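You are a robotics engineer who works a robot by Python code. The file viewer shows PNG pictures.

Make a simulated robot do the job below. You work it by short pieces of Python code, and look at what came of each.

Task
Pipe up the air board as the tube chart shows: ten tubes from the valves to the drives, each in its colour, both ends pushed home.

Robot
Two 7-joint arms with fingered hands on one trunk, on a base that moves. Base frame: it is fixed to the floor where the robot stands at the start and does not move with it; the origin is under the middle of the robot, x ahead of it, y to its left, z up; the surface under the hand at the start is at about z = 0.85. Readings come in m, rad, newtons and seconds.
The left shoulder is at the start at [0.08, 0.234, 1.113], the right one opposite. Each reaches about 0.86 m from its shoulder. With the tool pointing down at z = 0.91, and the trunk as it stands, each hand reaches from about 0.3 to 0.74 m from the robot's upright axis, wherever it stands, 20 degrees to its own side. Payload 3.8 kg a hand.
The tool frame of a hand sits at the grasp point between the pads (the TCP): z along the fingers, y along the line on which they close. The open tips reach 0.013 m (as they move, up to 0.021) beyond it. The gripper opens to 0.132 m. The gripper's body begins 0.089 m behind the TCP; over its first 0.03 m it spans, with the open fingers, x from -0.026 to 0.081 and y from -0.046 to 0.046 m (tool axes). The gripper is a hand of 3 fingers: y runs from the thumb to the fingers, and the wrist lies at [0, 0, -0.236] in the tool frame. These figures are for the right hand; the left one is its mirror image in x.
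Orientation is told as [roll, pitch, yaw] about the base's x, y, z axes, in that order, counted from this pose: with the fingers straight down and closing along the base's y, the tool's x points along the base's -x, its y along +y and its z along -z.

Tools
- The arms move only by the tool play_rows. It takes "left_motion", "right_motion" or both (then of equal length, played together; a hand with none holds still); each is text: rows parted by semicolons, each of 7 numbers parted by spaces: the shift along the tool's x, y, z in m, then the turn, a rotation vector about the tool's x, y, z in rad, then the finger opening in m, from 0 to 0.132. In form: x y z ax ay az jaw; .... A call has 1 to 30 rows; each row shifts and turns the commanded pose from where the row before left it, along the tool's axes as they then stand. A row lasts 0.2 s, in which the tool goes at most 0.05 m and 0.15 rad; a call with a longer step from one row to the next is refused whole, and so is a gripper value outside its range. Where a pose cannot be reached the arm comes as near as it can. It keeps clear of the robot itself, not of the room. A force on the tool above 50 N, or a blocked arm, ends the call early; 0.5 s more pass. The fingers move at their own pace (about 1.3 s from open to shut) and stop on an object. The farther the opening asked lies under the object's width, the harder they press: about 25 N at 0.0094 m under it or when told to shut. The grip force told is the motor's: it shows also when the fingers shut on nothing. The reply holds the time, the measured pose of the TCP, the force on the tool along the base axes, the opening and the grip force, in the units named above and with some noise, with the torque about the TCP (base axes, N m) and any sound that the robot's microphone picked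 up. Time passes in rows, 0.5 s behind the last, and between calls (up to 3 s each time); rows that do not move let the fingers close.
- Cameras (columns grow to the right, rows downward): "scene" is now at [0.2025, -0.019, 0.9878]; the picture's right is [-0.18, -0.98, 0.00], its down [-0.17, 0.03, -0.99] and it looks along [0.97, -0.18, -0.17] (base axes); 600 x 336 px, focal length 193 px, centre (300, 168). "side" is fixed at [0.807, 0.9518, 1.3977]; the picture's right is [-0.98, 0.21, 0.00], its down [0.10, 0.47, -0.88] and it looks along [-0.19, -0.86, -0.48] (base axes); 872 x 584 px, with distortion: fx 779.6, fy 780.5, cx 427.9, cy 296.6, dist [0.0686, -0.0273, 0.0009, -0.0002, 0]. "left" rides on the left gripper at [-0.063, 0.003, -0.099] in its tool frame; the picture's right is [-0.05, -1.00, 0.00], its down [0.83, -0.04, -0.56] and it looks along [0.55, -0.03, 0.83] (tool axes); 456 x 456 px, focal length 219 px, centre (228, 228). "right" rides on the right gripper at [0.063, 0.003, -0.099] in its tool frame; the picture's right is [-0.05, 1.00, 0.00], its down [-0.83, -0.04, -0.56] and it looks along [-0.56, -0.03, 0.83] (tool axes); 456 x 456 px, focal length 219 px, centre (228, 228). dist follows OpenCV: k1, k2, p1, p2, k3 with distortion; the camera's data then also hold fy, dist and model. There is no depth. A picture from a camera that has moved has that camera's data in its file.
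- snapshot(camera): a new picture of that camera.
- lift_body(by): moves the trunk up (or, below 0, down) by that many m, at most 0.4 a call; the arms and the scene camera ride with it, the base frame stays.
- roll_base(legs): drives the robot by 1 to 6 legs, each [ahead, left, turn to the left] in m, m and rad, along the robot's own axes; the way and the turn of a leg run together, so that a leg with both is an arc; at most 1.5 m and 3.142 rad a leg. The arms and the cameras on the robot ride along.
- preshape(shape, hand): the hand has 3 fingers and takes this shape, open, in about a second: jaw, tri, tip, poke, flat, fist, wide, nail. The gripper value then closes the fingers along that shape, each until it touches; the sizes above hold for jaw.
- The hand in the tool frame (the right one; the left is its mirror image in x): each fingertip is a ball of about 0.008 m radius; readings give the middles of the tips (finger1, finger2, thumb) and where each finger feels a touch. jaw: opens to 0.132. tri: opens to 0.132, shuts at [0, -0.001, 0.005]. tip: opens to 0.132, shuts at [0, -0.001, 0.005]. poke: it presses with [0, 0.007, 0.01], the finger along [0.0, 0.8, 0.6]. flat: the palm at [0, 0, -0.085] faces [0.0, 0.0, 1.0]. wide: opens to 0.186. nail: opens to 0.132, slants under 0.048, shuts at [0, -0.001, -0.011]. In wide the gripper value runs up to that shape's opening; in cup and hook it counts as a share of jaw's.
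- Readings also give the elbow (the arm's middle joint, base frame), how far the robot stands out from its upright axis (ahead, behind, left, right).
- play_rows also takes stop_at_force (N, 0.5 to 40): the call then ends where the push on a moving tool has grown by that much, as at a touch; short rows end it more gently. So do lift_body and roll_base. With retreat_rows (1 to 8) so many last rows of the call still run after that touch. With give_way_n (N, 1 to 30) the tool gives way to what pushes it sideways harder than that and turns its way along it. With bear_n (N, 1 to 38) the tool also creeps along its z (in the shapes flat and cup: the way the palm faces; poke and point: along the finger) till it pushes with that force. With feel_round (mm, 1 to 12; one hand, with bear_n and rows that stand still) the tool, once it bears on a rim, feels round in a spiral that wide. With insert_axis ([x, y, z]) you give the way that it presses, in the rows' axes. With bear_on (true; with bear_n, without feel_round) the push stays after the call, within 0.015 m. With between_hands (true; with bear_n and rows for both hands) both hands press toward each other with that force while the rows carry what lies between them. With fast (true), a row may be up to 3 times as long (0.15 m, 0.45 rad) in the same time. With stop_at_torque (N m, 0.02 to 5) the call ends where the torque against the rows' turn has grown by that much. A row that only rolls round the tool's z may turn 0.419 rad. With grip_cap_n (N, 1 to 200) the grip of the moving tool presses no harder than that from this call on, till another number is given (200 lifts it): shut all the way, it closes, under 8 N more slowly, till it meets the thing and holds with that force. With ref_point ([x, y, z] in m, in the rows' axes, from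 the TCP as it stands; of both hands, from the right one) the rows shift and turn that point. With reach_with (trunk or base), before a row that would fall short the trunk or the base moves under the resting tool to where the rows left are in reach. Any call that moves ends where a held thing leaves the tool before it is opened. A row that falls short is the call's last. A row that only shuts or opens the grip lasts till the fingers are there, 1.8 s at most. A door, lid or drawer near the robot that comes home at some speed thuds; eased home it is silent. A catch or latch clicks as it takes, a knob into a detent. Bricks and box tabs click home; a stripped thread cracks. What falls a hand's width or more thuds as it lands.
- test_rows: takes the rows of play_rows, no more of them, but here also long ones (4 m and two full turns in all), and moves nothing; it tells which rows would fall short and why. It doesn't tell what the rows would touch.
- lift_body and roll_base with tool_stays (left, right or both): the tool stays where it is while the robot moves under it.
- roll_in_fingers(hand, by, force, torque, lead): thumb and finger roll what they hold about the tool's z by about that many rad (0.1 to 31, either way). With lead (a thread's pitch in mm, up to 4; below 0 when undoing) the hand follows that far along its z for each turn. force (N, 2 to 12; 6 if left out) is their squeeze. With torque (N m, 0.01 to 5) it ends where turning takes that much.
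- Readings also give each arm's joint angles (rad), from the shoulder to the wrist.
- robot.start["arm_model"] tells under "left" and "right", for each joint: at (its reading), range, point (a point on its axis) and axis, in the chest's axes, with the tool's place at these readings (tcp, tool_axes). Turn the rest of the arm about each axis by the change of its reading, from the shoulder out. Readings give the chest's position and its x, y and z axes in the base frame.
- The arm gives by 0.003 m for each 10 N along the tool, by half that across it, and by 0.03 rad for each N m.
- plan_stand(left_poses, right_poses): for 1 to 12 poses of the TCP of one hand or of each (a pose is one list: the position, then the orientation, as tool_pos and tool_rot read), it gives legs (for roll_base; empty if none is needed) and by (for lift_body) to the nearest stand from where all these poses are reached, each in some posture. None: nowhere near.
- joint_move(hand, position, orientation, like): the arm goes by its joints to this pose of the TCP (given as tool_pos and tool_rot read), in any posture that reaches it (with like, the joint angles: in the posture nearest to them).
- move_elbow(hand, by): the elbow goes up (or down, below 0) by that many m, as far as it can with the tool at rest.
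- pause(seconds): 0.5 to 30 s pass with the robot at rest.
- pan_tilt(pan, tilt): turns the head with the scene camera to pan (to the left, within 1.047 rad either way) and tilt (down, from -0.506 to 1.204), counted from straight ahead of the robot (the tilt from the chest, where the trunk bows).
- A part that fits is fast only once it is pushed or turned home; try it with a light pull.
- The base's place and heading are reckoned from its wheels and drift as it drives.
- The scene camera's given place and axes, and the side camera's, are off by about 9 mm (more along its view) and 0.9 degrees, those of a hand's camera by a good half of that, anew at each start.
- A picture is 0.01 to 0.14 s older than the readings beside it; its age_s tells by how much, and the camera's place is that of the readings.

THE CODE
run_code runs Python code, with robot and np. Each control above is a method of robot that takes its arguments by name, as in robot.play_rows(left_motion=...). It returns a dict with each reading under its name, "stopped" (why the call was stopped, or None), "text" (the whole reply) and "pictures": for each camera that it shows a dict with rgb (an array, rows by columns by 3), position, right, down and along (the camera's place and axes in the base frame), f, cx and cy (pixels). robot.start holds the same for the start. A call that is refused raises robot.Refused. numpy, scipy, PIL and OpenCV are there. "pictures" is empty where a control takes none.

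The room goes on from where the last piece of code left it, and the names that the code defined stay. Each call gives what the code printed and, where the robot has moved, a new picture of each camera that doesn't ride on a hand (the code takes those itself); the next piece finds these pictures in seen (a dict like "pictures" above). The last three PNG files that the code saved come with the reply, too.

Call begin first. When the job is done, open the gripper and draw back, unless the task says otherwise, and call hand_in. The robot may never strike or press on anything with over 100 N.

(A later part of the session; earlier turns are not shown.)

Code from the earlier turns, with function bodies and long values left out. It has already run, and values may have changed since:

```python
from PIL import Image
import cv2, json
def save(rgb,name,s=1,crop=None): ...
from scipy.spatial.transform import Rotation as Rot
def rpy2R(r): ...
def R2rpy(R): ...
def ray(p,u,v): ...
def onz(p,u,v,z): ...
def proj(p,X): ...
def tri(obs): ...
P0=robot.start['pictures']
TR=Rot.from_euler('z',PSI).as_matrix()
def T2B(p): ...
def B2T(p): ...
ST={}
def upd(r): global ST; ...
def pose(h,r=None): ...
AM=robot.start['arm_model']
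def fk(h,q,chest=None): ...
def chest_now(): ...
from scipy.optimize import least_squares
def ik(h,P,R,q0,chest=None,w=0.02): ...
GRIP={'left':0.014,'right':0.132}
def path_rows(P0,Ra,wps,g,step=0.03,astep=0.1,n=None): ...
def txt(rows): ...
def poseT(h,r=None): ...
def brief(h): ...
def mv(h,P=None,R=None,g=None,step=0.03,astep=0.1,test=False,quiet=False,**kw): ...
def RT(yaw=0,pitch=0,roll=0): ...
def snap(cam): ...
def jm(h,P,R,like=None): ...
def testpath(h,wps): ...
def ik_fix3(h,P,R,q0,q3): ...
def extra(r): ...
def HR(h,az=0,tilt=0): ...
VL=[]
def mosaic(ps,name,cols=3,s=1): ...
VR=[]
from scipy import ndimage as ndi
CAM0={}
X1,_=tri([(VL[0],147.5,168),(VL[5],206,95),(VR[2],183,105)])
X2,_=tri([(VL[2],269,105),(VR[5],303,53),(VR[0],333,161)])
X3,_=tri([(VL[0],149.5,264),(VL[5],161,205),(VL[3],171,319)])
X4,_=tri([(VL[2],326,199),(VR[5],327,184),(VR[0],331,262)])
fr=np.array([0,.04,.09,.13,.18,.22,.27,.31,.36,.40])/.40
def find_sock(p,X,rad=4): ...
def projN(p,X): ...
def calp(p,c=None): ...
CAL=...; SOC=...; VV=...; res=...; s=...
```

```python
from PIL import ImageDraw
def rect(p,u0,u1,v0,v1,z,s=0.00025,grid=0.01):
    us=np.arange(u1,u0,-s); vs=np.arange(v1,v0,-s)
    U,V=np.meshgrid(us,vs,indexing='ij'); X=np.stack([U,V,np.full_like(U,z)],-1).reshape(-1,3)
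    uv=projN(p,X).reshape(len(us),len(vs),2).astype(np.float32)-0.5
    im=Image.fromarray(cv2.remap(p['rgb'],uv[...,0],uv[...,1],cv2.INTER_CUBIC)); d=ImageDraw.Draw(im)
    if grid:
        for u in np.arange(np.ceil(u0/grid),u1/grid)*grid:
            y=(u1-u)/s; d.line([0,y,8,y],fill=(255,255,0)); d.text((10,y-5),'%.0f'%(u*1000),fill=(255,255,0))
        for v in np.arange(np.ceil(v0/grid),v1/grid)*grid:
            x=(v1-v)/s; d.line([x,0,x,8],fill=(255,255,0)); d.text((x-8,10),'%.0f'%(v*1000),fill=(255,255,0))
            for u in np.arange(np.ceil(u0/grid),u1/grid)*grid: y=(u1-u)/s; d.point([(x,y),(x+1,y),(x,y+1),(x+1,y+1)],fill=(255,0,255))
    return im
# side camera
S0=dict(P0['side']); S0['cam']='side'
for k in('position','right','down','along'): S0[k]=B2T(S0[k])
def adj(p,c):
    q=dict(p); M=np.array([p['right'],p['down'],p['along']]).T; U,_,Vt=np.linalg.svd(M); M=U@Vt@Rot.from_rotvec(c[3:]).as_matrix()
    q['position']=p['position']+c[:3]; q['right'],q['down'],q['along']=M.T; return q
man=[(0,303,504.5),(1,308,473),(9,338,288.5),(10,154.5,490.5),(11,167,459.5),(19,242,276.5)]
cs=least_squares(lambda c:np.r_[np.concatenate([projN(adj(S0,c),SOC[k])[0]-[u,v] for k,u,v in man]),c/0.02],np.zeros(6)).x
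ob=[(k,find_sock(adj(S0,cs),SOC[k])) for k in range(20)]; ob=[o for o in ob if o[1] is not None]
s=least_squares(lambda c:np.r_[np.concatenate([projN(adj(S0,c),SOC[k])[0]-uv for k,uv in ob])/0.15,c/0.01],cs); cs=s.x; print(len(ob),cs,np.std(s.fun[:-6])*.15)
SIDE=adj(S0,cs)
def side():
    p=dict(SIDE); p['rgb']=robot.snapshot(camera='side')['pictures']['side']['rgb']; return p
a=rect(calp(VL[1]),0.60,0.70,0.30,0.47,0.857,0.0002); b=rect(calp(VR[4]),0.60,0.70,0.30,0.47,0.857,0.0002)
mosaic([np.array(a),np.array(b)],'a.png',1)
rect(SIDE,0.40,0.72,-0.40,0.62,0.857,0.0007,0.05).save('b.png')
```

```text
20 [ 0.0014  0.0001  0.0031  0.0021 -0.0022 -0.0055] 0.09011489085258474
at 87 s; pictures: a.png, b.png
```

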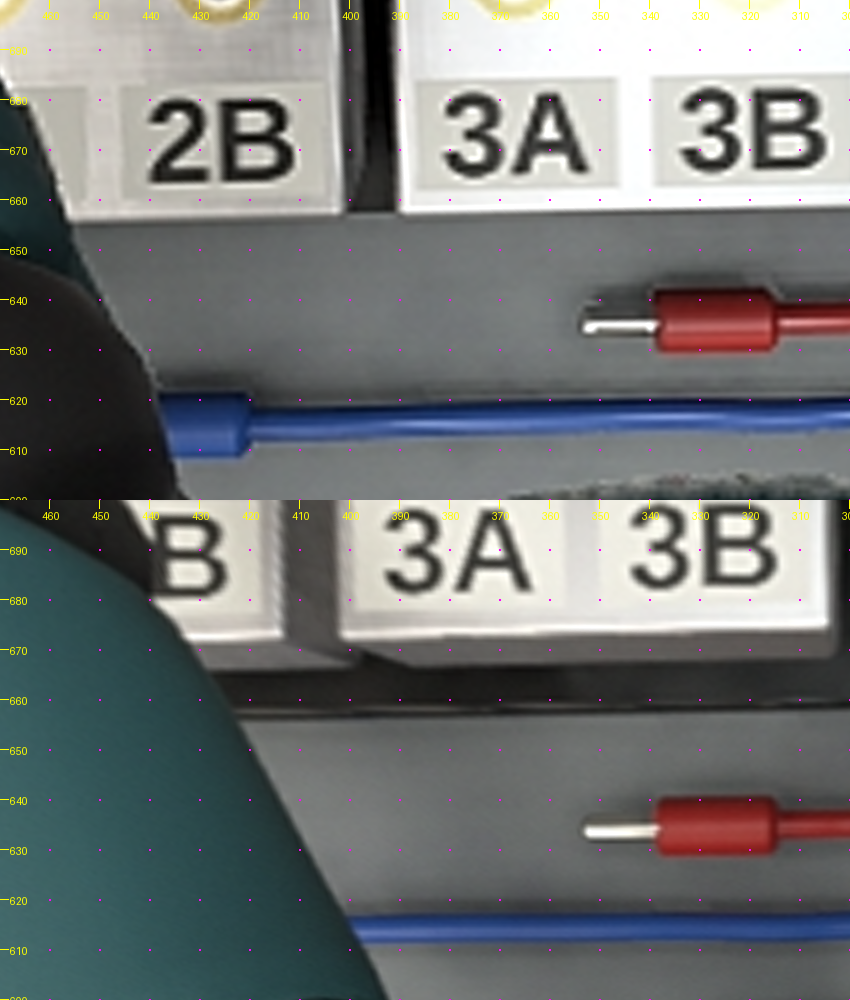

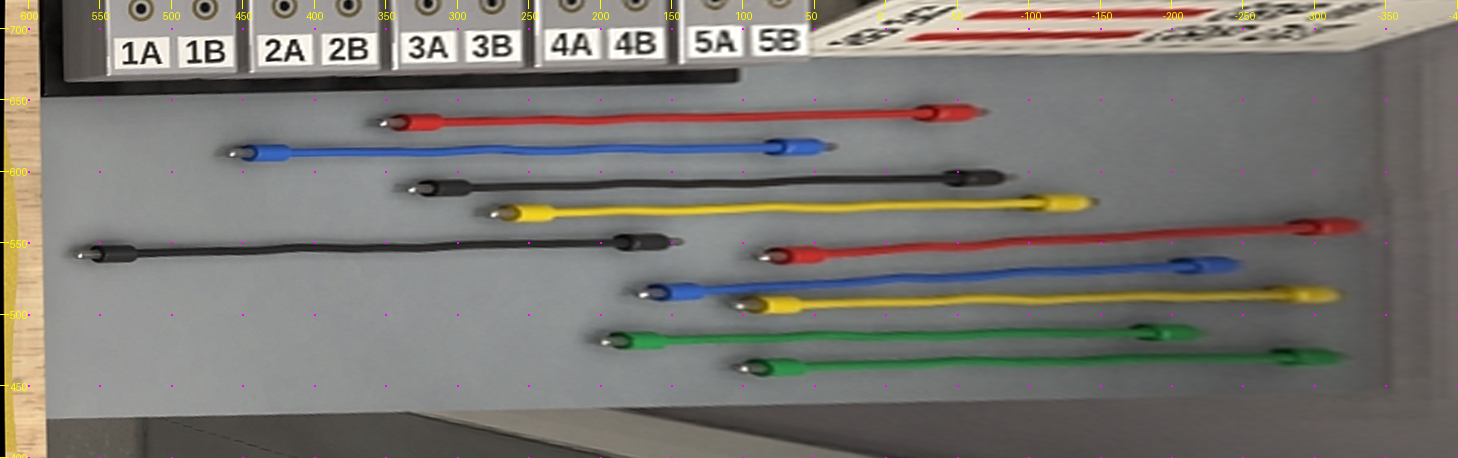

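```python
mv('right',[0.60,0.10,1.12],HR('right',20,25),g=0.03)
upd(robot.pan_tilt(pan=0,tilt=0.15))
mv('left',[0.50,0.285,1.03],HR('left',0,0),g=0.016)
ims=[];ims2=[]
for sh in('tip','jaw','tri'):
    upd(robot.preshape(shape=sh,hand='left')); r=mv('left',g=0.016,quiet=True); print(sh,r['left_fingertips'],r['left_grip_width'])
    p=snap('scene'); c=projN(p,poseT('left')[0])[0]
    ims.append(np.array(Image.fromarray(p['rgb']).crop((int(c[0])-75,int(c[1])-120,int(c[0])+75,int(c[1])+30)).resize((450,450),Image.LANCZOS)))
    ims2.append(snap('left')['rgb'])
mosaic(ims+ims2,'a.png')
```

```text
right T-pos [0.5999 0.0984 1.1186] z [ 0.402  0.147 -0.904] x [0.851 0.304 0.428] F [ 0.5 -0.2 -0.4] w 0.0365 gf 5.6 q [1.686, 1.297, -1.114, 2.054, -1.546, 1.395, -0.742] elbow [ 0.365 -0.194  1.282] stop None
left T-pos [0.5006 0.2881 1.0301] z [-0.002 -0.003 -1.   ] x [-1.    -0.003  0.002] F [ 0.  -0.5  0.5] w 0.0159 gf 0.1 q [1.95, 0.74, -1.468, 1.895, -1.265, 1.396, -0.037] elbow [0.459 0.583 1.309] stop None
tip [[-0.0125, 0.0138, 0.0049], [0.0117, 0.0134, 0.0046], [-0.0003, -0.0169, 0.0029]] 0.0172
jaw [[-0.0121, 0.0129, 0.0038], [0.012, 0.0134, 0.0041], [0.0006, -0.0152, 0.0038]] 0.0153
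tri [[-0.013, 0.0154, 0.0043], [0.0119, 0.0147, 0.0047], [-0.0002, -0.0156, 0.0041]] 0.014
at 104 s; pictures: scene, side, a.png
```

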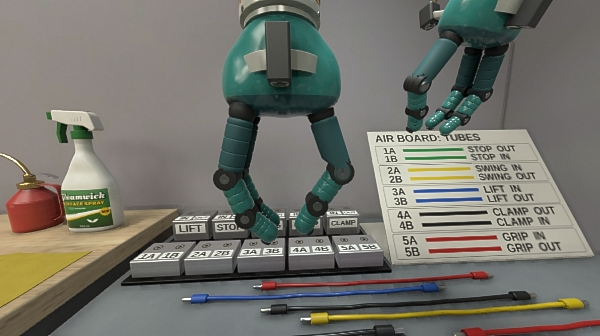

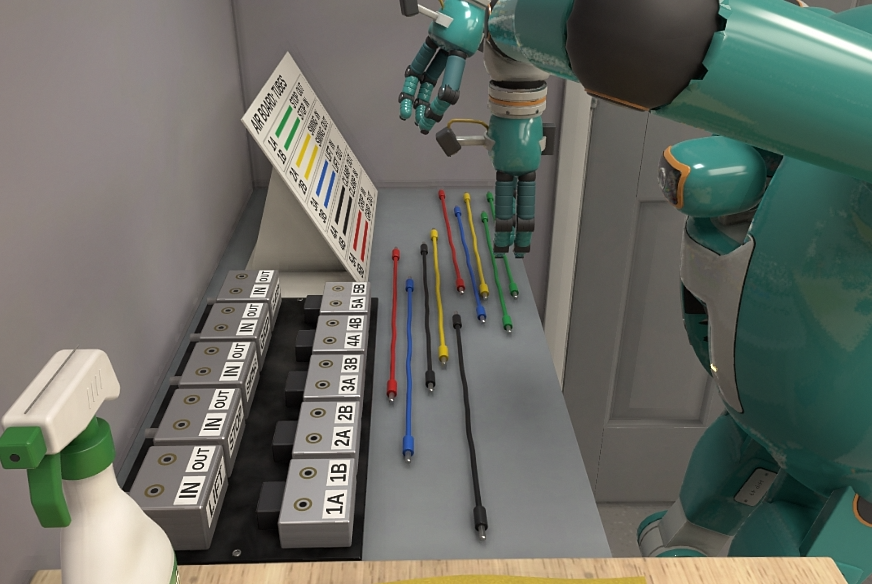

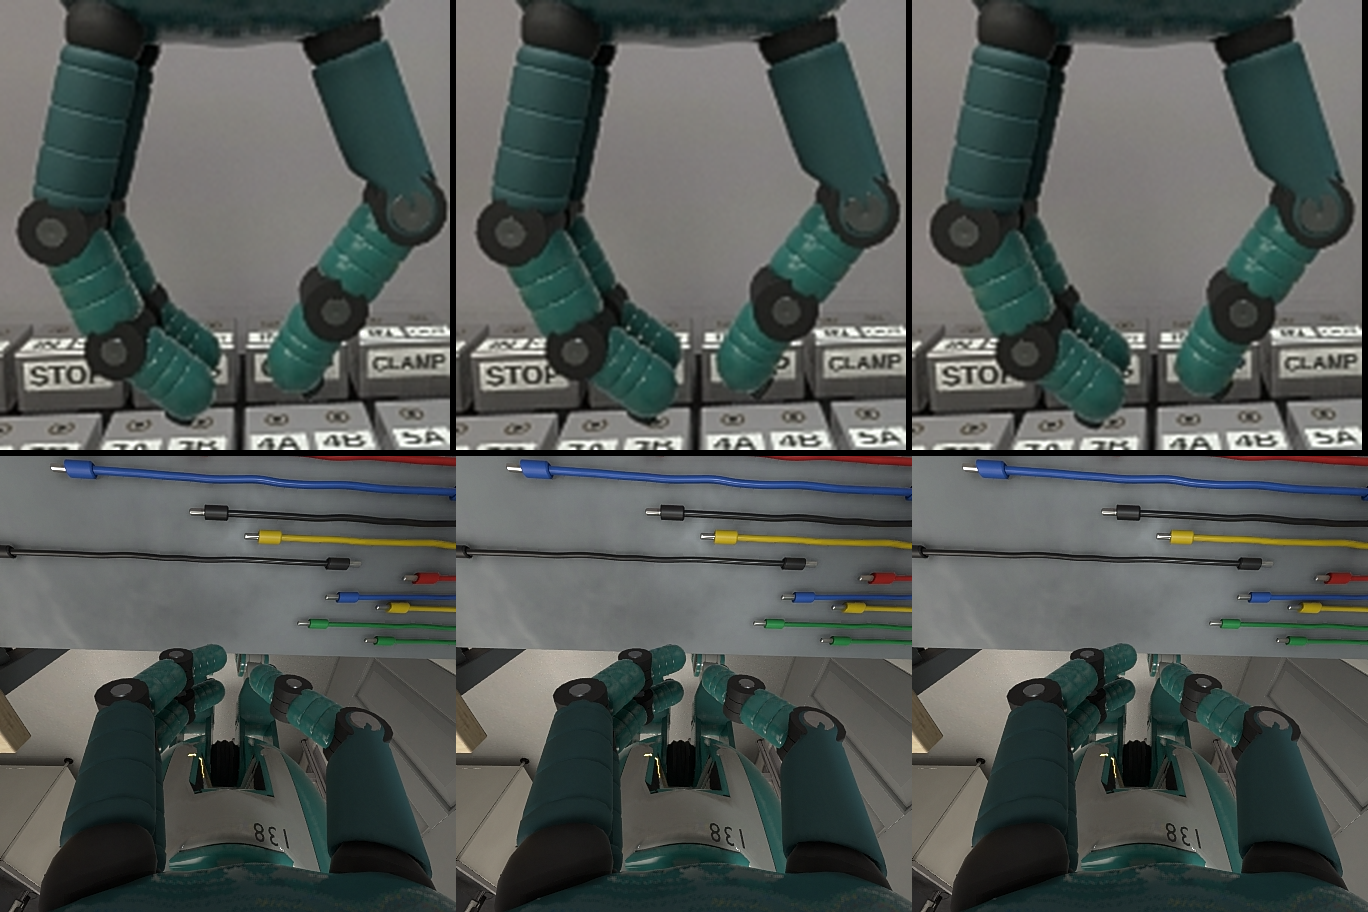

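```python
upd(robot.pause(seconds=0.5)); print(brief('right'),ST['right_fingertips'])
def ikb(h,P,R,q0,chest=None,iters=60):
    "damped least squares with a pull to mid-range; table frame"
    rg=np.array(AM[h]['range']); q=np.array(q0,float); P=T2B(P); R=TR@R
    for i in range(iters):
        p,r,pts,ax=fk(h,q,chest); e=np.r_[P-p,0.3*Rot.from_matrix(R@r.T).as_rotvec()]
        J=np.r_[np.cross(ax,p-pts).T,0.3*ax.T]
        m=0.35; g=np.clip(rg[:,0]+m-q,0,None)-np.clip(q-rg[:,1]+m,0,None)
        Ji=J.T@np.linalg.inv(J@J.T+1e-4*np.eye(6)); dq=Ji@e+(np.eye(7)-Ji@J)@g*0.5
        dq*=min(1,0.3/(np.abs(dq).max()+1e-9)); q=np.clip(q+dq,rg[:,0],rg[:,1])
    return q,np.linalg.norm(e[:3]),np.linalg.norm(e[3:])/0.3,B2T(pts[3])
for h in('left','right'):
  for k in(0,4,9,10,14,19):
    for az in(-45,-20,0,20,45):
        q,e1,e2,el=ikb(h,SOC[k]+[0,0,0.025],HR(h,az,78),[1.3,0.8,-1.2,1.7,-2.2,1.0,-0.2])
        print(h,k,az,'OK ' if e1<0.002 and e2<0.01 else 'no ',q.round(2),el.round(2))
```

```text
right T-pos [0.6007 0.0994 1.1207] z [ 0.4    0.144 -0.905] x [0.853 0.303 0.425] F [ 1.   0.1 -0.6] w 0.0306 gf 0.0 q [1.693, 1.299, -1.11, 2.054, -1.541, 1.4, -0.74] elbow [ 0.365 -0.196  1.28 ] stop None [[0.0116, 0.023, 0.0051], [-0.0118, 0.0235, 0.0056], [-0.0004, -0.0242, 0.0047]]
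left 0 -45 OK  [ 0.85  1.31 -1.25  1.52 -2.51 -0.48 -0.89] [0.31 0.8  1.13]
left 0 -20 OK  [ 0.22  0.75 -0.19  1.84 -2.51  0.35 -1.44] [0.21 0.73 0.94]
left 0 0 no  [ 0.36  0.91 -0.58  2.11 -2.86  0.96 -0.3 ] [0.25 0.76 0.99]
left 0 20 no  [ 1.82  0.66 -2.51  1.91 -2.86  1.55  1.22] [0.48 0.59 1.24]
left 0 45 OK  [ 1.73  0.55 -2.25  1.65 -2.47  1.72  1.08] [0.48 0.56 1.21]
left 4 -45 OK  [ 0.7   0.89 -0.85  1.72 -2.51  0.11 -1.19] [0.33 0.73 1.01]
left 4 -20 OK  [ 0.27 -0.19  0.02  1.87 -2.82  0.71 -2.06] [0.21 0.45 0.87]
left 4 0 no  [ 1.94  0.29 -2.51  1.84 -2.86  1.47  1.27] [0.48 0.46 1.25]
left 4 20 OK  [ 1.84  0.25 -2.26  1.65 -2.56  1.63  1.06] [0.48 0.45 1.21]
left 4 45 OK  [ 1.81  0.02 -2.24  1.19 -2.1   1.7   0.96] [0.46 0.39 1.18]
left 9 -45 OK  [ 0.59 -0.1  -0.36  1.44 -2.64  0.55 -1.97] [0.3  0.46 0.9 ]
left 9 -20 OK  [ 2.   -0.08 -2.44  1.42 -2.86  1.14  1.18] [0.44 0.35 1.23]
left 9 0 OK  [ 1.87 -0.15 -2.22  1.18 -2.56  1.33  0.85] [0.43 0.34 1.18]
left 9 20 OK  [ 1.63 -0.38 -1.99  0.56 -2.55  1.47  0.52] [0.38 0.3  1.1 ]
left 9 45 no  [ 1.58 -0.4  -1.85  0.03 -2.56  1.67  0.37] [0.4  0.31 1.11]
left 10 -45 OK  [ 1.3   0.97 -1.78  0.84 -2.4  -0.77 -0.63] [0.42 0.71 1.14]
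left 10 -20 OK  [ 0.73  0.89 -0.63  1.35 -2.51  0.14 -1.14] [0.34 0.73 1.02]
left 10 0 no  [ 0.6   0.07  0.28  1.49 -2.86  0.59 -1.77] [0.32 0.53 0.91]
left 10 20 no  [ 1.77  0.64 -2.39  1.43 -2.86  1.16  1.01] [0.48 0.58 1.23]
left 10 45 OK  [ 1.64  0.46 -2.12  1.05 -2.51  1.4   0.71] [0.49 0.53 1.17]
left 14 -45 OK  [ 1.22  0.79 -1.37  1.12 -2.51 -0.25 -0.8 ] [0.43 0.66 1.1 ]
left 14 -20 OK  [ 0.68 -0.08  0.16  1.38 -2.75  0.6  -2.07] [0.33 0.47 0.92]
left 14 0 no  [ 1.86  0.35 -2.44  1.37 -2.86  1.05  1.09] [0.48 0.49 1.23]
left 14 20 OK  [ 1.78  0.23 -2.26  1.13 -2.56  1.24  0.81] [0.48 0.45 1.19]
left 14 45 no  [ 1.56 -0.07 -1.92  0.39 -2.52  1.43  0.42] [0.42 0.35 1.08]
left 19 -45 OK  [ 1.29  0.21 -1.17  0.74 -2.51 -0.03 -1.  ] [0.46 0.48 1.06]
left 19 -20 no  [ 1.81 -0.05 -2.45  0.83 -2.86  0.67  1.04] [0.45 0.37 1.17]
left 19 0 OK  [ 1.59 -0.3  -2.2   0.25 -2.54  0.78  0.42] [0.4  0.32 1.09]
left 19 20 no  [ 1.63 -0.28 -1.98  0.33 -2.56  1.21  0.37] [0.38 0.3  1.09]
left 19 45 no  [ 1.65 -0.27 -1.73  0.33 -2.66  1.62  0.36] [0.38 0.29 1.11]
right 0 -45 no  [ 1.72 -0.28 -1.7   0.43 -2.6   1.93  0.48] [0.38 0.27 1.13]
right 0 -20 no  [ 1.68 -0.38 -1.92  0.47 -2.57  1.52  0.44] [0.38 0.26 1.1 ]
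right 0 0 no  [ 1.41 -0.4  -2.2   0.03 -2.52  0.93  0.23] [0.37 0.24 1.05]
right 0 20 OK  [ 1.81 -0.37 -2.27  0.78 -2.69  0.93  0.75] [0.39 0.26 1.14]
right 0 45 no  [ 0.78 -0.4  -0.24  0.99 -2.86  0.35 -1.96] [0.32 0.19 0.95]
right 4 -45 no  [ 1.53 -0.4  -1.9   0.03 -2.53  1.62  0.38] [0.4  0.24 1.1 ]
right 4 -20 OK  [ 1.71 -0.18 -2.01  0.97 -2.54  1.59  0.67] [0.43 0.21 1.14]
right 4 0 OK  [ 1.93 -0.07 -2.28  1.38 -2.59  1.37  0.98] [0.44 0.2  1.21]
right 4 20 no  [ 2.05 -0.04 -2.53  1.57 -2.86  1.2   1.32] [0.44 0.19 1.24]
right 4 45 OK  [ 0.58  0.08 -0.44  1.55 -2.56  0.55 -1.87] [0.31 0.04 0.9 ]
right 9 -45 OK  [ 1.8   0.15 -2.24  1.32 -2.19  1.69  1.  ] [0.47 0.12 1.19]
right 9 -20 OK  [ 1.84  0.34 -2.33  1.72 -2.64  1.59  1.11] [0.48 0.07 1.22]
right 9 0 no  [ 1.94  0.36 -2.57  1.88 -2.86  1.45  1.33] [0.48 0.06 1.25]
right 9 20 OK  [ 0.28 -0.09  0.09  1.87 -2.67  0.75 -2.11] [0.22 0.07 0.87]
right 9 45 OK  [ 0.77  1.02 -0.99  1.67 -2.51 -0.06 -1.07] [ 0.33 -0.2   1.05]
right 10 -45 no  [ 1.71 -0.27 -1.66  0.33 -2.7   1.71  0.36] [0.38 0.27 1.13]
right 10 -20 no  [ 1.68 -0.28 -1.81  0.33 -2.69  1.35  0.32] [0.38 0.26 1.11]
right 10 0 no  [ 1.67 -0.29 -2.05  0.33 -2.59  0.97  0.37] [0.38 0.25 1.09]
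right 10 20 no  [ 1.69 -0.33 -2.52  0.33 -2.55  0.53  0.7 ] [0.38 0.24 1.07]
right 10 45 no  [ 1.55 -0.26 -1.77  0.15 -1.81 -0.16 -1.03] [0.42 0.21 1.1 ]
right 14 -45 no  [ 1.64 -0.26 -1.77  0.33 -2.63  1.59  0.36] [0.38 0.26 1.1 ]
right 14 -20 no  [ 1.62 -0.28 -2.04  0.33 -2.52  1.16  0.39] [0.38 0.25 1.08]
right 14 0 OK  [ 1.75 -0.09 -2.27  0.76 -2.6   0.94  0.69] [0.45 0.19 1.15]
right 14 20 no  [ 1.87  0.03 -2.5   1.02 -2.86  0.76  1.19] [0.46 0.16 1.2 ]
right 14 45 OK  [ 1.25  0.34 -1.17  0.9  -2.51 -0.01 -1.  ] [0.45 0.02 1.06]
right 19 -45 OK  [ 1.52 -0.07 -1.95  0.29 -2.51  1.33  0.39] [0.44 0.17 1.09]
right 19 -20 OK  [ 1.78  0.31 -2.29  1.19 -2.62  1.2   0.85] [0.48 0.07 1.2 ]
right 19 0 no  [ 1.86  0.42 -2.49  1.4  -2.86  1.02  1.16] [0.48 0.04 1.23]
right 19 20 OK  [ 0.67  0.14 -0.    1.37 -2.63  0.55 -1.9 ] [0.34 0.02 0.92]
right 19 45 OK  [ 1.26  0.82 -1.48  1.04 -2.51 -0.38 -0.72] [ 0.43 -0.12  1.11]
at 104 s; pictures: scene, side
```

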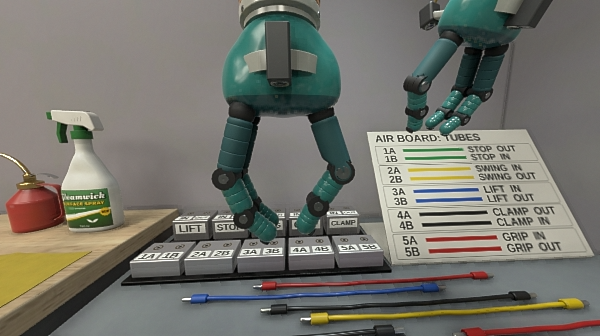

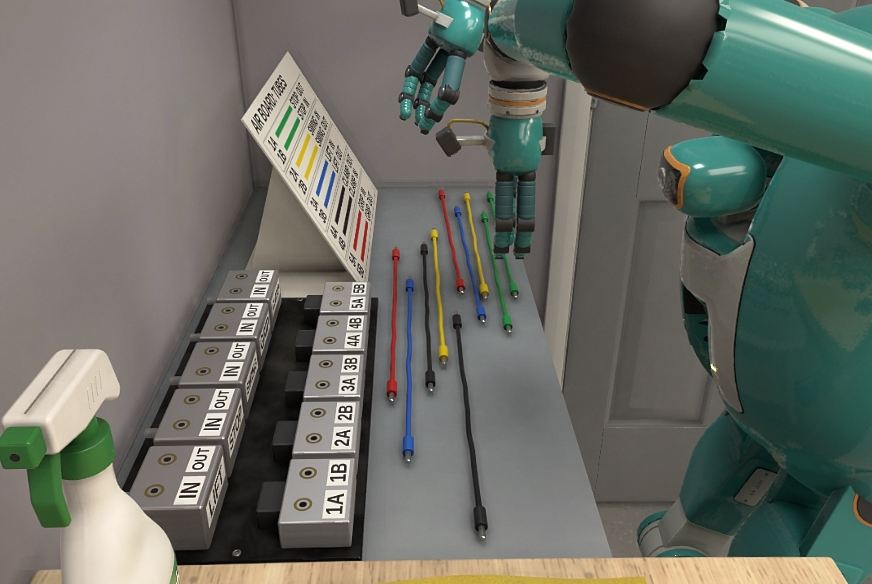

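```python
upd(robot.pan_tilt(pan=0.1,tilt=0.4))
upd(robot.preshape(shape='jaw',hand='left'))
print('bench corner',tri([(calp(VL[0]),96,117),(calp(VR[2]),165,28)]))
mv('left',[0.543,0.525,0.93],HR('left',-90,0),g=0.03)
def still(): 
    return upd(robot.play_rows(left_motion='0 0 0 0 0 0 %.5f'%GRIP['left']))
def hsnap(h):
    return calp(snap(h))
upd(robot.pause(seconds=0.5))
p=hsnap('left'); save(p['rgb'],'l.png',2)
rect(p,0.51,0.58,0.48,0.59,0.856,0.00015).save('a.png')
```

```text
bench corner (array([0.8976, 0.624 , 0.9206]), [array([ 0.504, -0.585]), array([-0.8278,  0.306 ])])
left T-pos [0.5438 0.5216 0.9298] z [ 0.005 -0.    -1.   ] x [0.008 1.    0.   ] F [-0.1  0.3  1.3] w 0.029 gf 0.2 q [1.555, 1.29, -1.511, 2.011, -1.511, 1.295, -2.11] elbow [0.373 0.756 1.245] stop None
at 110 s; pictures: scene, side, l.png, a.png
```

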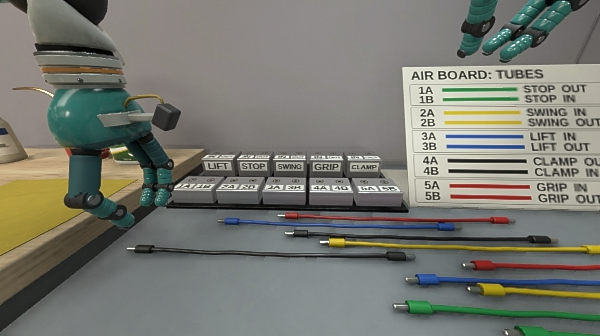

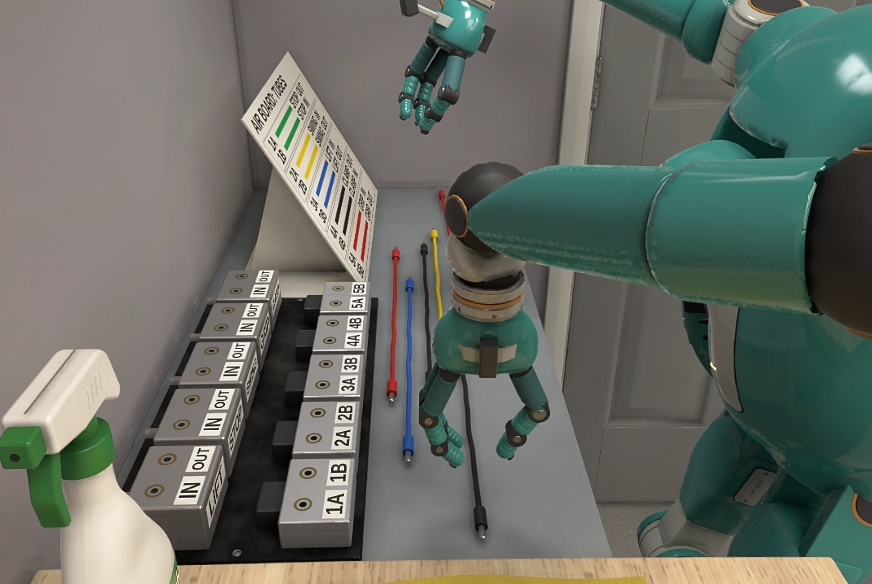

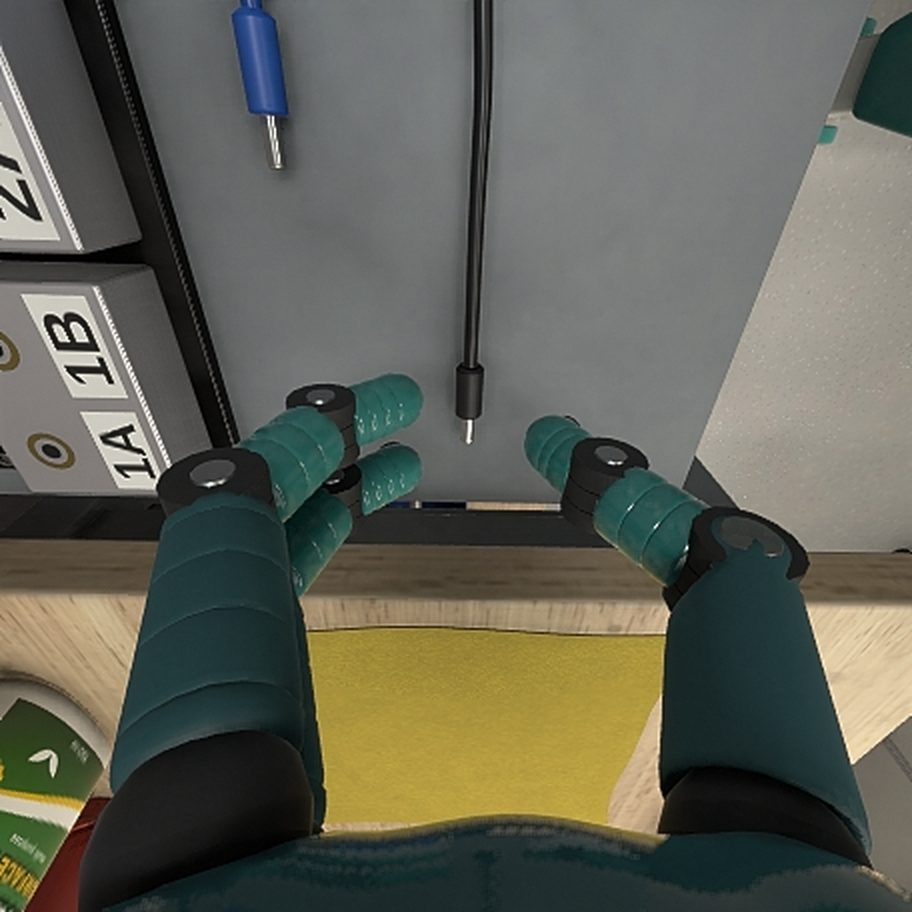

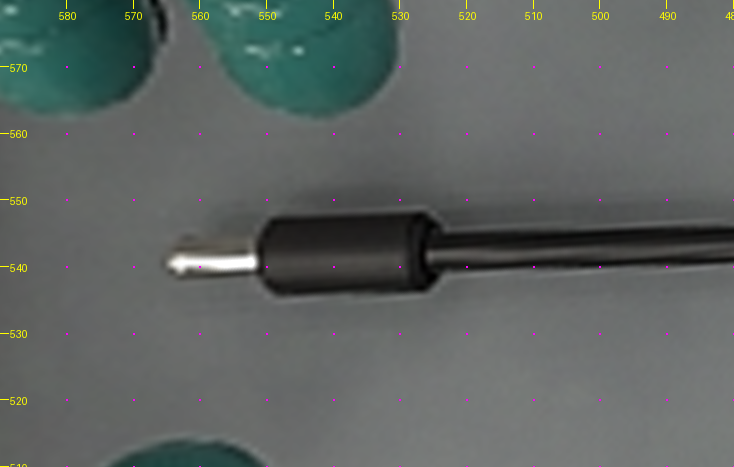

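```python
A=[];B=[];Cc=[];F=[]
for i in range(10):
    upd(robot.pause(seconds=0.5)); A.append(np.r_[ST['left_tool_pos'],ST['left_tool_rot']]); p,rr,_,_=fk('left',ST['left_joint angles']); B.append(np.r_[p,R2rpy(rr)]); Cc.append(np.r_[ST['chest position'],ST['robot x, y, heading']]);F.append(ST['left_wrist_force'])
print(np.array(A));print(np.mean(A,0),np.std(A,0));print(np.mean(B,0),np.std(B,0));print(np.std(Cc,0),np.std(F,0)); print(ST['text'])
```

```text
[[ 0.6385  0.4012  0.9314  0.004   0.     -1.782 ]
 [ 0.6385  0.4011  0.9314  0.004   0.     -1.782 ]
 [ 0.6384  0.4012  0.9314  0.004   0.     -1.782 ]
 [ 0.6385  0.4012  0.9314  0.004   0.001  -1.782 ]
 [ 0.6385  0.4012  0.9314  0.004   0.     -1.782 ]
 [ 0.6385  0.4012  0.9314  0.004   0.     -1.782 ]
 [ 0.6385  0.4012  0.9314  0.004   0.001  -1.782 ]
 [ 0.6385  0.4012  0.9314  0.004   0.     -1.782 ]
 [ 0.6385  0.4012  0.9314  0.004   0.     -1.782 ]
 [ 0.6385  0.4012  0.9314  0.004   0.001  -1.782 ]]
[ 0.6385  0.4012  0.9314  0.004   0.0003 -1.782 ] [0.     0.     0.     0.     0.0005 0.    ]
[ 0.6391  0.3997  0.9302  0.0045  0.0003 -1.7813] [0.0001 0.0002 0.     0.0005 0.0008 0.    ]
[0. 0. 0. 0. 0. 0.] [0.4862 0.5735 0.5005]
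t: 115.4
left_tool_pos: [0.6385, 0.4012, 0.9314]
left_tool_rot: [0.004, 0.001, -1.782]
left_wrist_force: [-0.6, 1.1, 0.6]
left_mean force: [-0.36, -0.14, -0.02]
left_ft_torque: [-0.01, 0.01, 0.01]
left_grip_width: 0.029
left_grasp_force: 0.1
left_shape: jaw
left_fingertips: [[-0.0121, 0.0217, 0.0054], [0.0118, 0.0221, 0.005], [0.0001, -0.0244, 0.0048]]
left_joint angles: [1.557, 1.29, -1.511, 2.011, -1.511, 1.297, -2.105]
left_elbow: [0.5189, 0.664, 1.2446]
right_tool_pos: [0.6083, -0.025, 1.1207]
right_tool_rot: [-0.002, 0.439, -3.005]
right_wrist_force: [-1.2, 0.5, -0.5]
right_mean force: [0.37, 0.28, 0.17]
right_ft_torque: [0.02, 0.02, -0.02]
right_grip_width: 0.0306
right_grasp_force: 0.0
right_shape: jaw
right_fingertips: [[0.0116, 0.023, 0.0051], [-0.0118, 0.0235, 0.0056], [-0.0004, -0.0242, 0.0047]]
right_joint angles: [1.688, 1.295, -1.114, 2.051, -1.545, 1.398, -0.742]
right_elbow: [0.3173, -0.2638, 1.2858]
trunk travel left (down, up): [-0.48, 0.001]
robot x, y, heading: [0.191, 0.2405, -0.211]
stands out: [0.499, 0.28, 0.553, 0.534]
chest position: [0.1718, 0.2469, 1.1824]
chest axes: [[0.9702, -0.2087, -0.123], [0.2103, 0.9776, 0.0], [0.1202, -0.0259, 0.9924]]
head pan, tilt: [0.099, 0.401]
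at 115 s; pictures: scene, side
```

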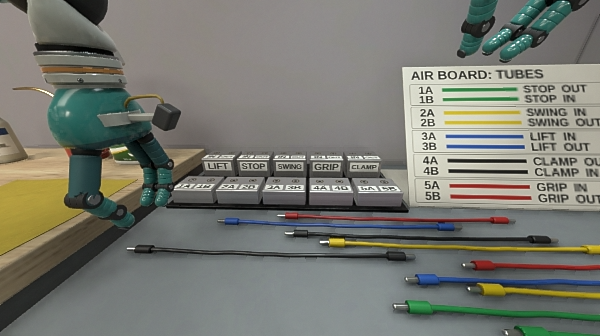

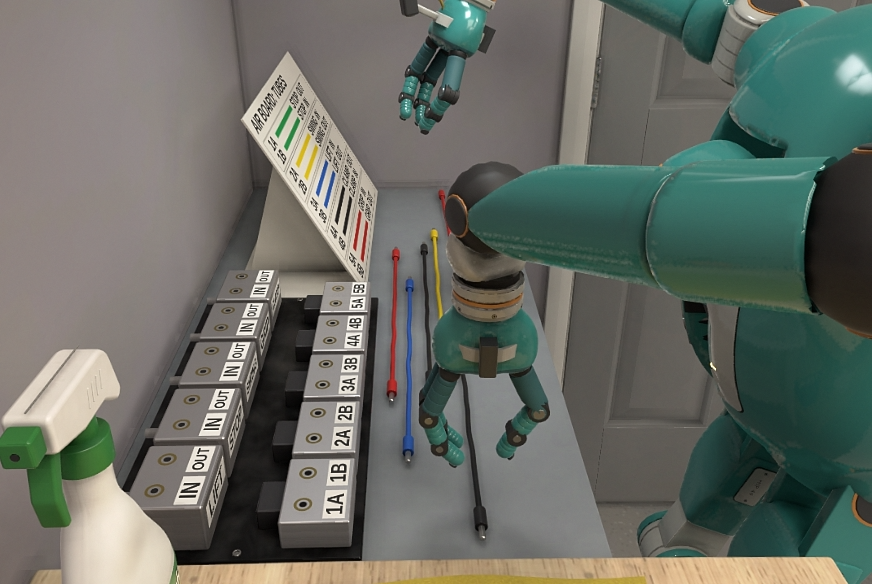

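```python
def toolfromcam(p):
    t,Rc=CAM0[p['cam']]; M=np.array([p['right'],p['down'],p['along']]).T; U,_,Vt=np.linalg.svd(M); R=U@Vt@Rc.T; return p['position']-R@t,R
VV0=VV
VV=[dict(p,tool=toolfromcam(p)) for p in VV0]
s2=least_squares(res,np.r_[CAL['left'],CAL['right'],SOC.ravel(),np.zeros(6*len(VV))],loss='soft_l1',x_scale=0.001)
print(s2.x[:12]); print(s2.x[72:].reshape(-1,6).std(0)); print((s2.x[12:72].reshape(20,3)-SOC).mean(0))
VV=VV0
for i in range(3):
    p=snap('left'); print(toolfromcam(p)[0],p['tool'][0])
```

```text
[-0.0028  0.0053 -0.0041  0.0026  0.0045  0.0035 -0.0034 -0.002   0.0097  0.0013 -0.0004 -0.0134]
[0.0005 0.0005 0.0005 0.0004 0.0004 0.0006]
[-0.0022 -0.      0.0008]
[0.5435 0.5213 0.9303] [0.5435 0.5228 0.9314]
[0.5435 0.5213 0.9303] [0.5435 0.5228 0.9314]
[0.5435 0.5213 0.9303] [0.5435 0.5228 0.9314]
at 115 s; pictures: none, as the robot has not moved
```

```python
def avgpose(a,b): return (a[0]+b[0])/2,a[1]@Rot.from_rotvec(Rot.from_matrix(a[1].T@b[1]).as_rotvec()/2).as_matrix()
for h in CAM0: CAM0[h]=(np.array([-0.063 if h=='left' else 0.063,0.003,-0.099]),CAM0[h][1])
for h,V in(('left',VL),('right',VR)):
    print(h,np.mean([toolfromcam(p)[1].T@(toolfromcam(p)[0]-p['tool'][0]) for p in V],0))
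VV=[dict(p,tool=avgpose(p['tool'],toolfromcam(p))) for p in VV0]
s2=least_squares(res,np.r_[CAL['left'],CAL['right'],SOC.ravel(),np.zeros(6*len(VV))],loss='soft_l1',x_scale=0.001)
print(s2.x[:12]); print(s2.x[72:].reshape(-1,6).std(0)); print((s2.x[12:72].reshape(20,3)-SOC).mean(0))
CAL={'left':s2.x[:6],'right':s2.x[6:12]}; SOC=s2.x[12:72].reshape(20,3); print(SOC[[0,9,10,19]])
def hsnap(h):
    p=snap(h); p['tool']=avgpose(p['tool'],toolfromcam(p)); return calp(p)
def poseT(h,r=None):
    P,R=pose(h,r); r=r or ST
    p2,R2,_,_=fk(h,r[h+'_joint angles'],(np.array(r['chest position']),Rot.from_matrix(np.array(r['chest axes']).T).as_matrix()))
    P,R=avgpose((P,R),(p2,R2)); return TR.T@P,TR.T@R
class Grasp:
    def __init__(s,h,sa,tau):
        s.h=h;s.sa=sa;s.tau=tau; t=np.radians(tau)
        s.n=np.array([sa*0.429,0.904,0]); s.n/=np.linalg.norm(s.n); d0=np.array([-sa*s.n[1],abs(s.n[0]),0]); z=np.array([0,0,1.])
        s.d=d0*np.cos(t)+z*np.sin(t); s.w=-d0*np.sin(t)+z*np.cos(t); s.M=np.array([sa*0.006,-0.001,0.0045])
    def pose(s,M,d,w):
        "tool pose which puts the pinch point at M, the pin along d, and the pick-down direction along w"
        d=np.array(d,float);d/=np.linalg.norm(d);w=np.array(w,float);w-=d*(w@d);w/=np.linalg.norm(w)
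        R=np.array([d,w,np.cross(d,w)]).T@np.array([s.d,s.w,np.cross(s.d,s.w)])
        return np.array(M)-R@s.M,R
G=Grasp('left',-1,42)
dpin=np.array([-0.03,1,0]); Mp=np.array([0.5421,0.5375-0.006,0.8585])
P,R=G.pose(Mp+[0,0,0.04],dpin,[0,0,-1]); print(P,R)
print(mv('left',P,R,test=True)); print(ikb('left',P,R,ST['left_joint angles']))
```

```text
left [ 0.0003 -0.0001 -0.0013]
right [-0.0003  0.0005 -0.0012]
[-0.0033  0.0056 -0.0048  0.0035  0.0048  0.0038 -0.0027 -0.0016  0.0091  0.002   0.0004 -0.0132]
[0.0003 0.0004 0.0002 0.0005 0.0003 0.0007]
[-0.0011 -0.0001  0.0006]
[[0.7062 0.5553 0.8904]
 [0.7148 0.1377 0.8907]
 [0.8362 0.5581 0.9103]
 [0.8445 0.1404 0.9107]]
[0.5404 0.5328 0.9058] [[-0.4487  0.8935 -0.0201]
 [ 0.6582  0.3456  0.6688]
 [ 0.6045  0.2869 -0.7431]]
every row is in reach
left fingertips at the last pose, as now bent (base frame): [[0.663, 0.41, 0.901], [0.655, 0.427, 0.916], [0.615, 0.411, 0.896]]
(array([ 1.809 ,  0.7565, -1.9542,  1.8348, -1.6011,  1.6572, -1.2687]), np.float64(5.269217889118711e-09), np.float64(2.953054453608864e-08), array([0.4674, 0.6042, 1.2567]))
at 115 s; pictures: scene, side
```

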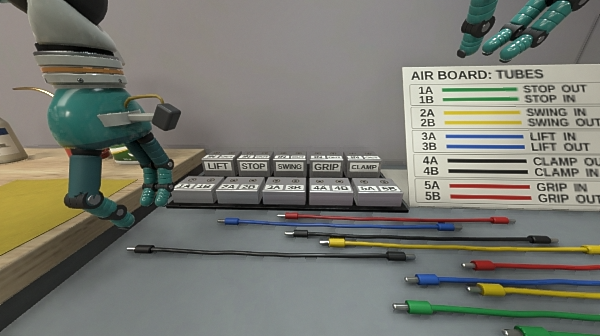

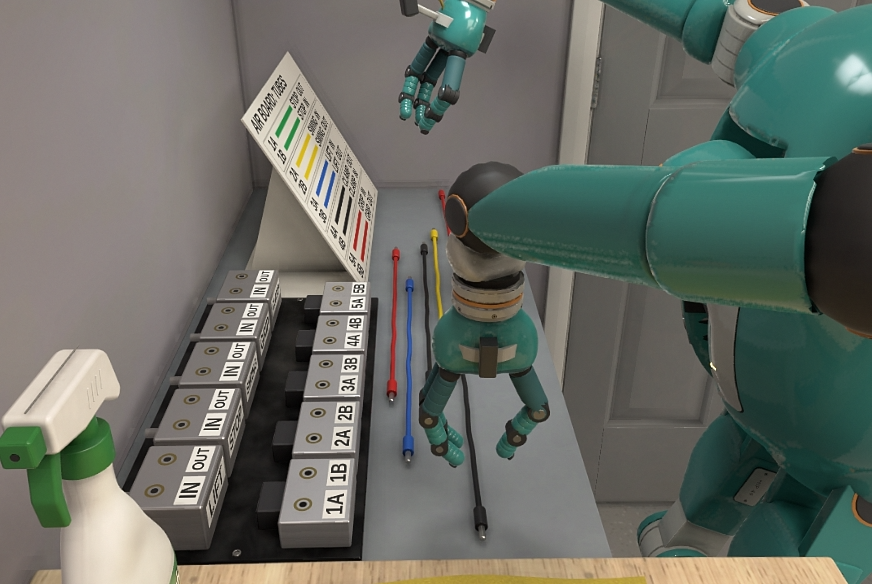

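```python
mv('left',P+[0,0,0.02],R,g=0.018)
P,R=G.pose(Mp+[0,0,0.022],dpin,[0,0,-1]); mv('left',P,R)
def tips(h):
    P,R=poseT(h); return P+np.array(ST[h+'_fingertips'])@R.T
print(tips('left'),ST['left_fingertips'])
p=hsnap('left'); 
mosaic([np.array(Image.fromarray(p['rgb']).resize((912,912),Image.LANCZOS)),np.array(rect(p,0.51,0.58,0.49,0.58,0.856,0.00018))],'a.png',2)
```

```text
left T-pos [0.5421 0.5324 0.9275] z [-0.025  0.671 -0.741] x [-0.45   0.654  0.608] F [ 0.5  0.  -0.5] w 0.0182 gf 0.1 q [1.772, 0.803, -1.838, 1.854, -1.621, 1.768, -1.283] elbow [0.466 0.621 1.252] stop None
left T-pos [0.5403 0.5339 0.8864] z [-0.019  0.672 -0.741] x [-0.442  0.659  0.609] F [ 0.3 -0.4  0.3] w 0.0182 gf 0.0 q [1.7, 0.759, -1.868, 1.819, -1.686, 1.721, -1.264] elbow [0.471 0.612 1.226] stop None
[[0.5607 0.5351 0.8803]
 [0.5505 0.5512 0.8948]
 [0.5236 0.5304 0.8786]] [[-0.012, 0.017, 0.0049], [0.012, 0.0174, 0.0052], [0.0003, -0.0184, 0.0037]]
at 119 s; pictures: scene, side, a.png
```

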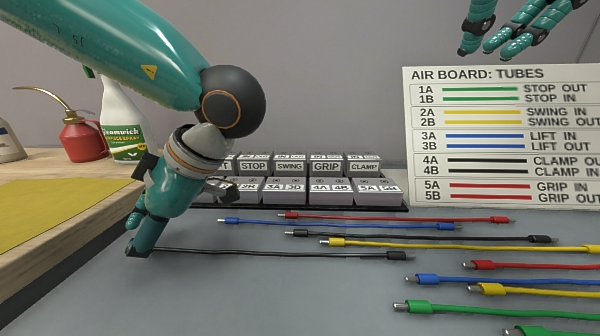

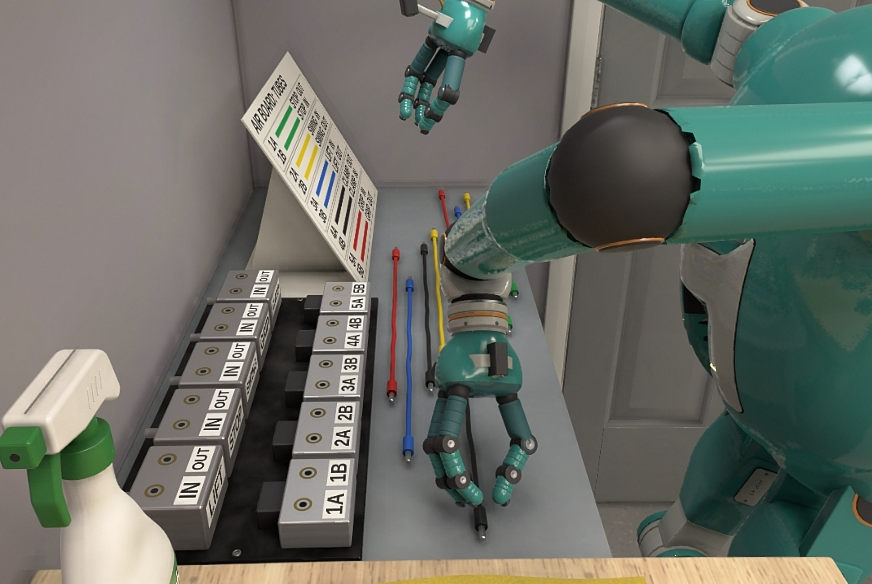

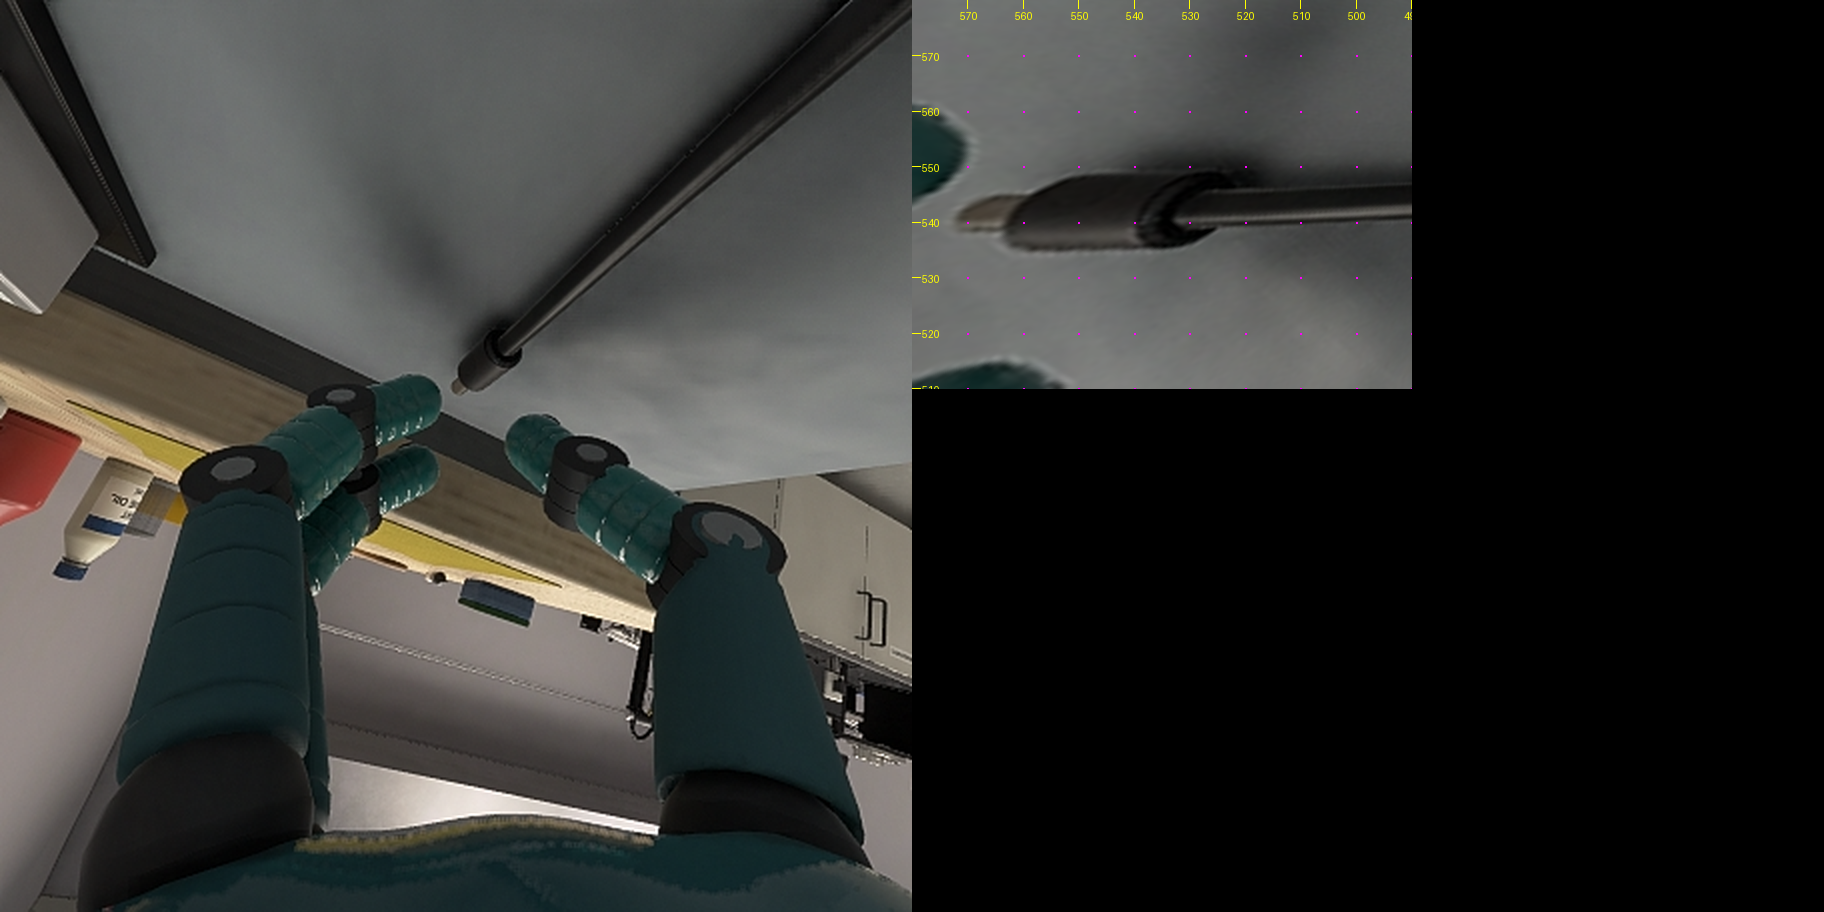

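```python
Mp=np.array([0.5423,0.5325,0.8585])
P,R=G.pose(Mp+[0,0,0.007],dpin,[0,0,-1]); mv('left',P,R,step=0.01)
P,R=G.pose(Mp+[0,0,-0.004],dpin,[0,0,-1]); r=mv('left',P,R,step=0.001,stop_at_force=2.5)
print(tips('left'),ST['left_fingertips'])
p=hsnap('left'); save(p['rgb'],'a.png',4,(150,140,320,280))
```

```text
left T-pos [0.5404 0.5324 0.8717] z [-0.024  0.664 -0.748] x [-0.449  0.661  0.601] F [ 0.2  0.4 -0.5] w 0.0182 gf 0.1 q [1.674, 0.744, -1.873, 1.794, -1.7, 1.7, -1.257] elbow [0.474 0.611 1.215] stop None
  ! ['left_touch: [-, -, [-0.0047, -0.02, 0.0143]]', "stopped in row 6 (left hand): the force on the tool changed by as much as was asked; the commanded pose now lies on the row's line, as far along as the tool got"]
left T-pos [0.5399 0.5335 0.8697] z [-0.017  0.663 -0.748] x [-0.454  0.661  0.597] F [-0.4 -0.3  0.7] w 0.0182 gf 0.1 q [1.67, 0.745, -1.876, 1.801, -1.71, 1.696, -1.246] elbow [0.473 0.612 1.213] stop stopped in row 6 (left hand): the force on the tool changed by as much as was asked; the commanded pose now lies on the row's line, as far along as the tool got
[[0.5604 0.5348 0.8638]
 [0.5499 0.551  0.8781]
 [0.5233 0.5298 0.8618]] [[-0.012, 0.017, 0.0049], [0.012, 0.0174, 0.0052], [0.0003, -0.0184, 0.0037]]
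at 121 s; pictures: scene, side, a.png
```

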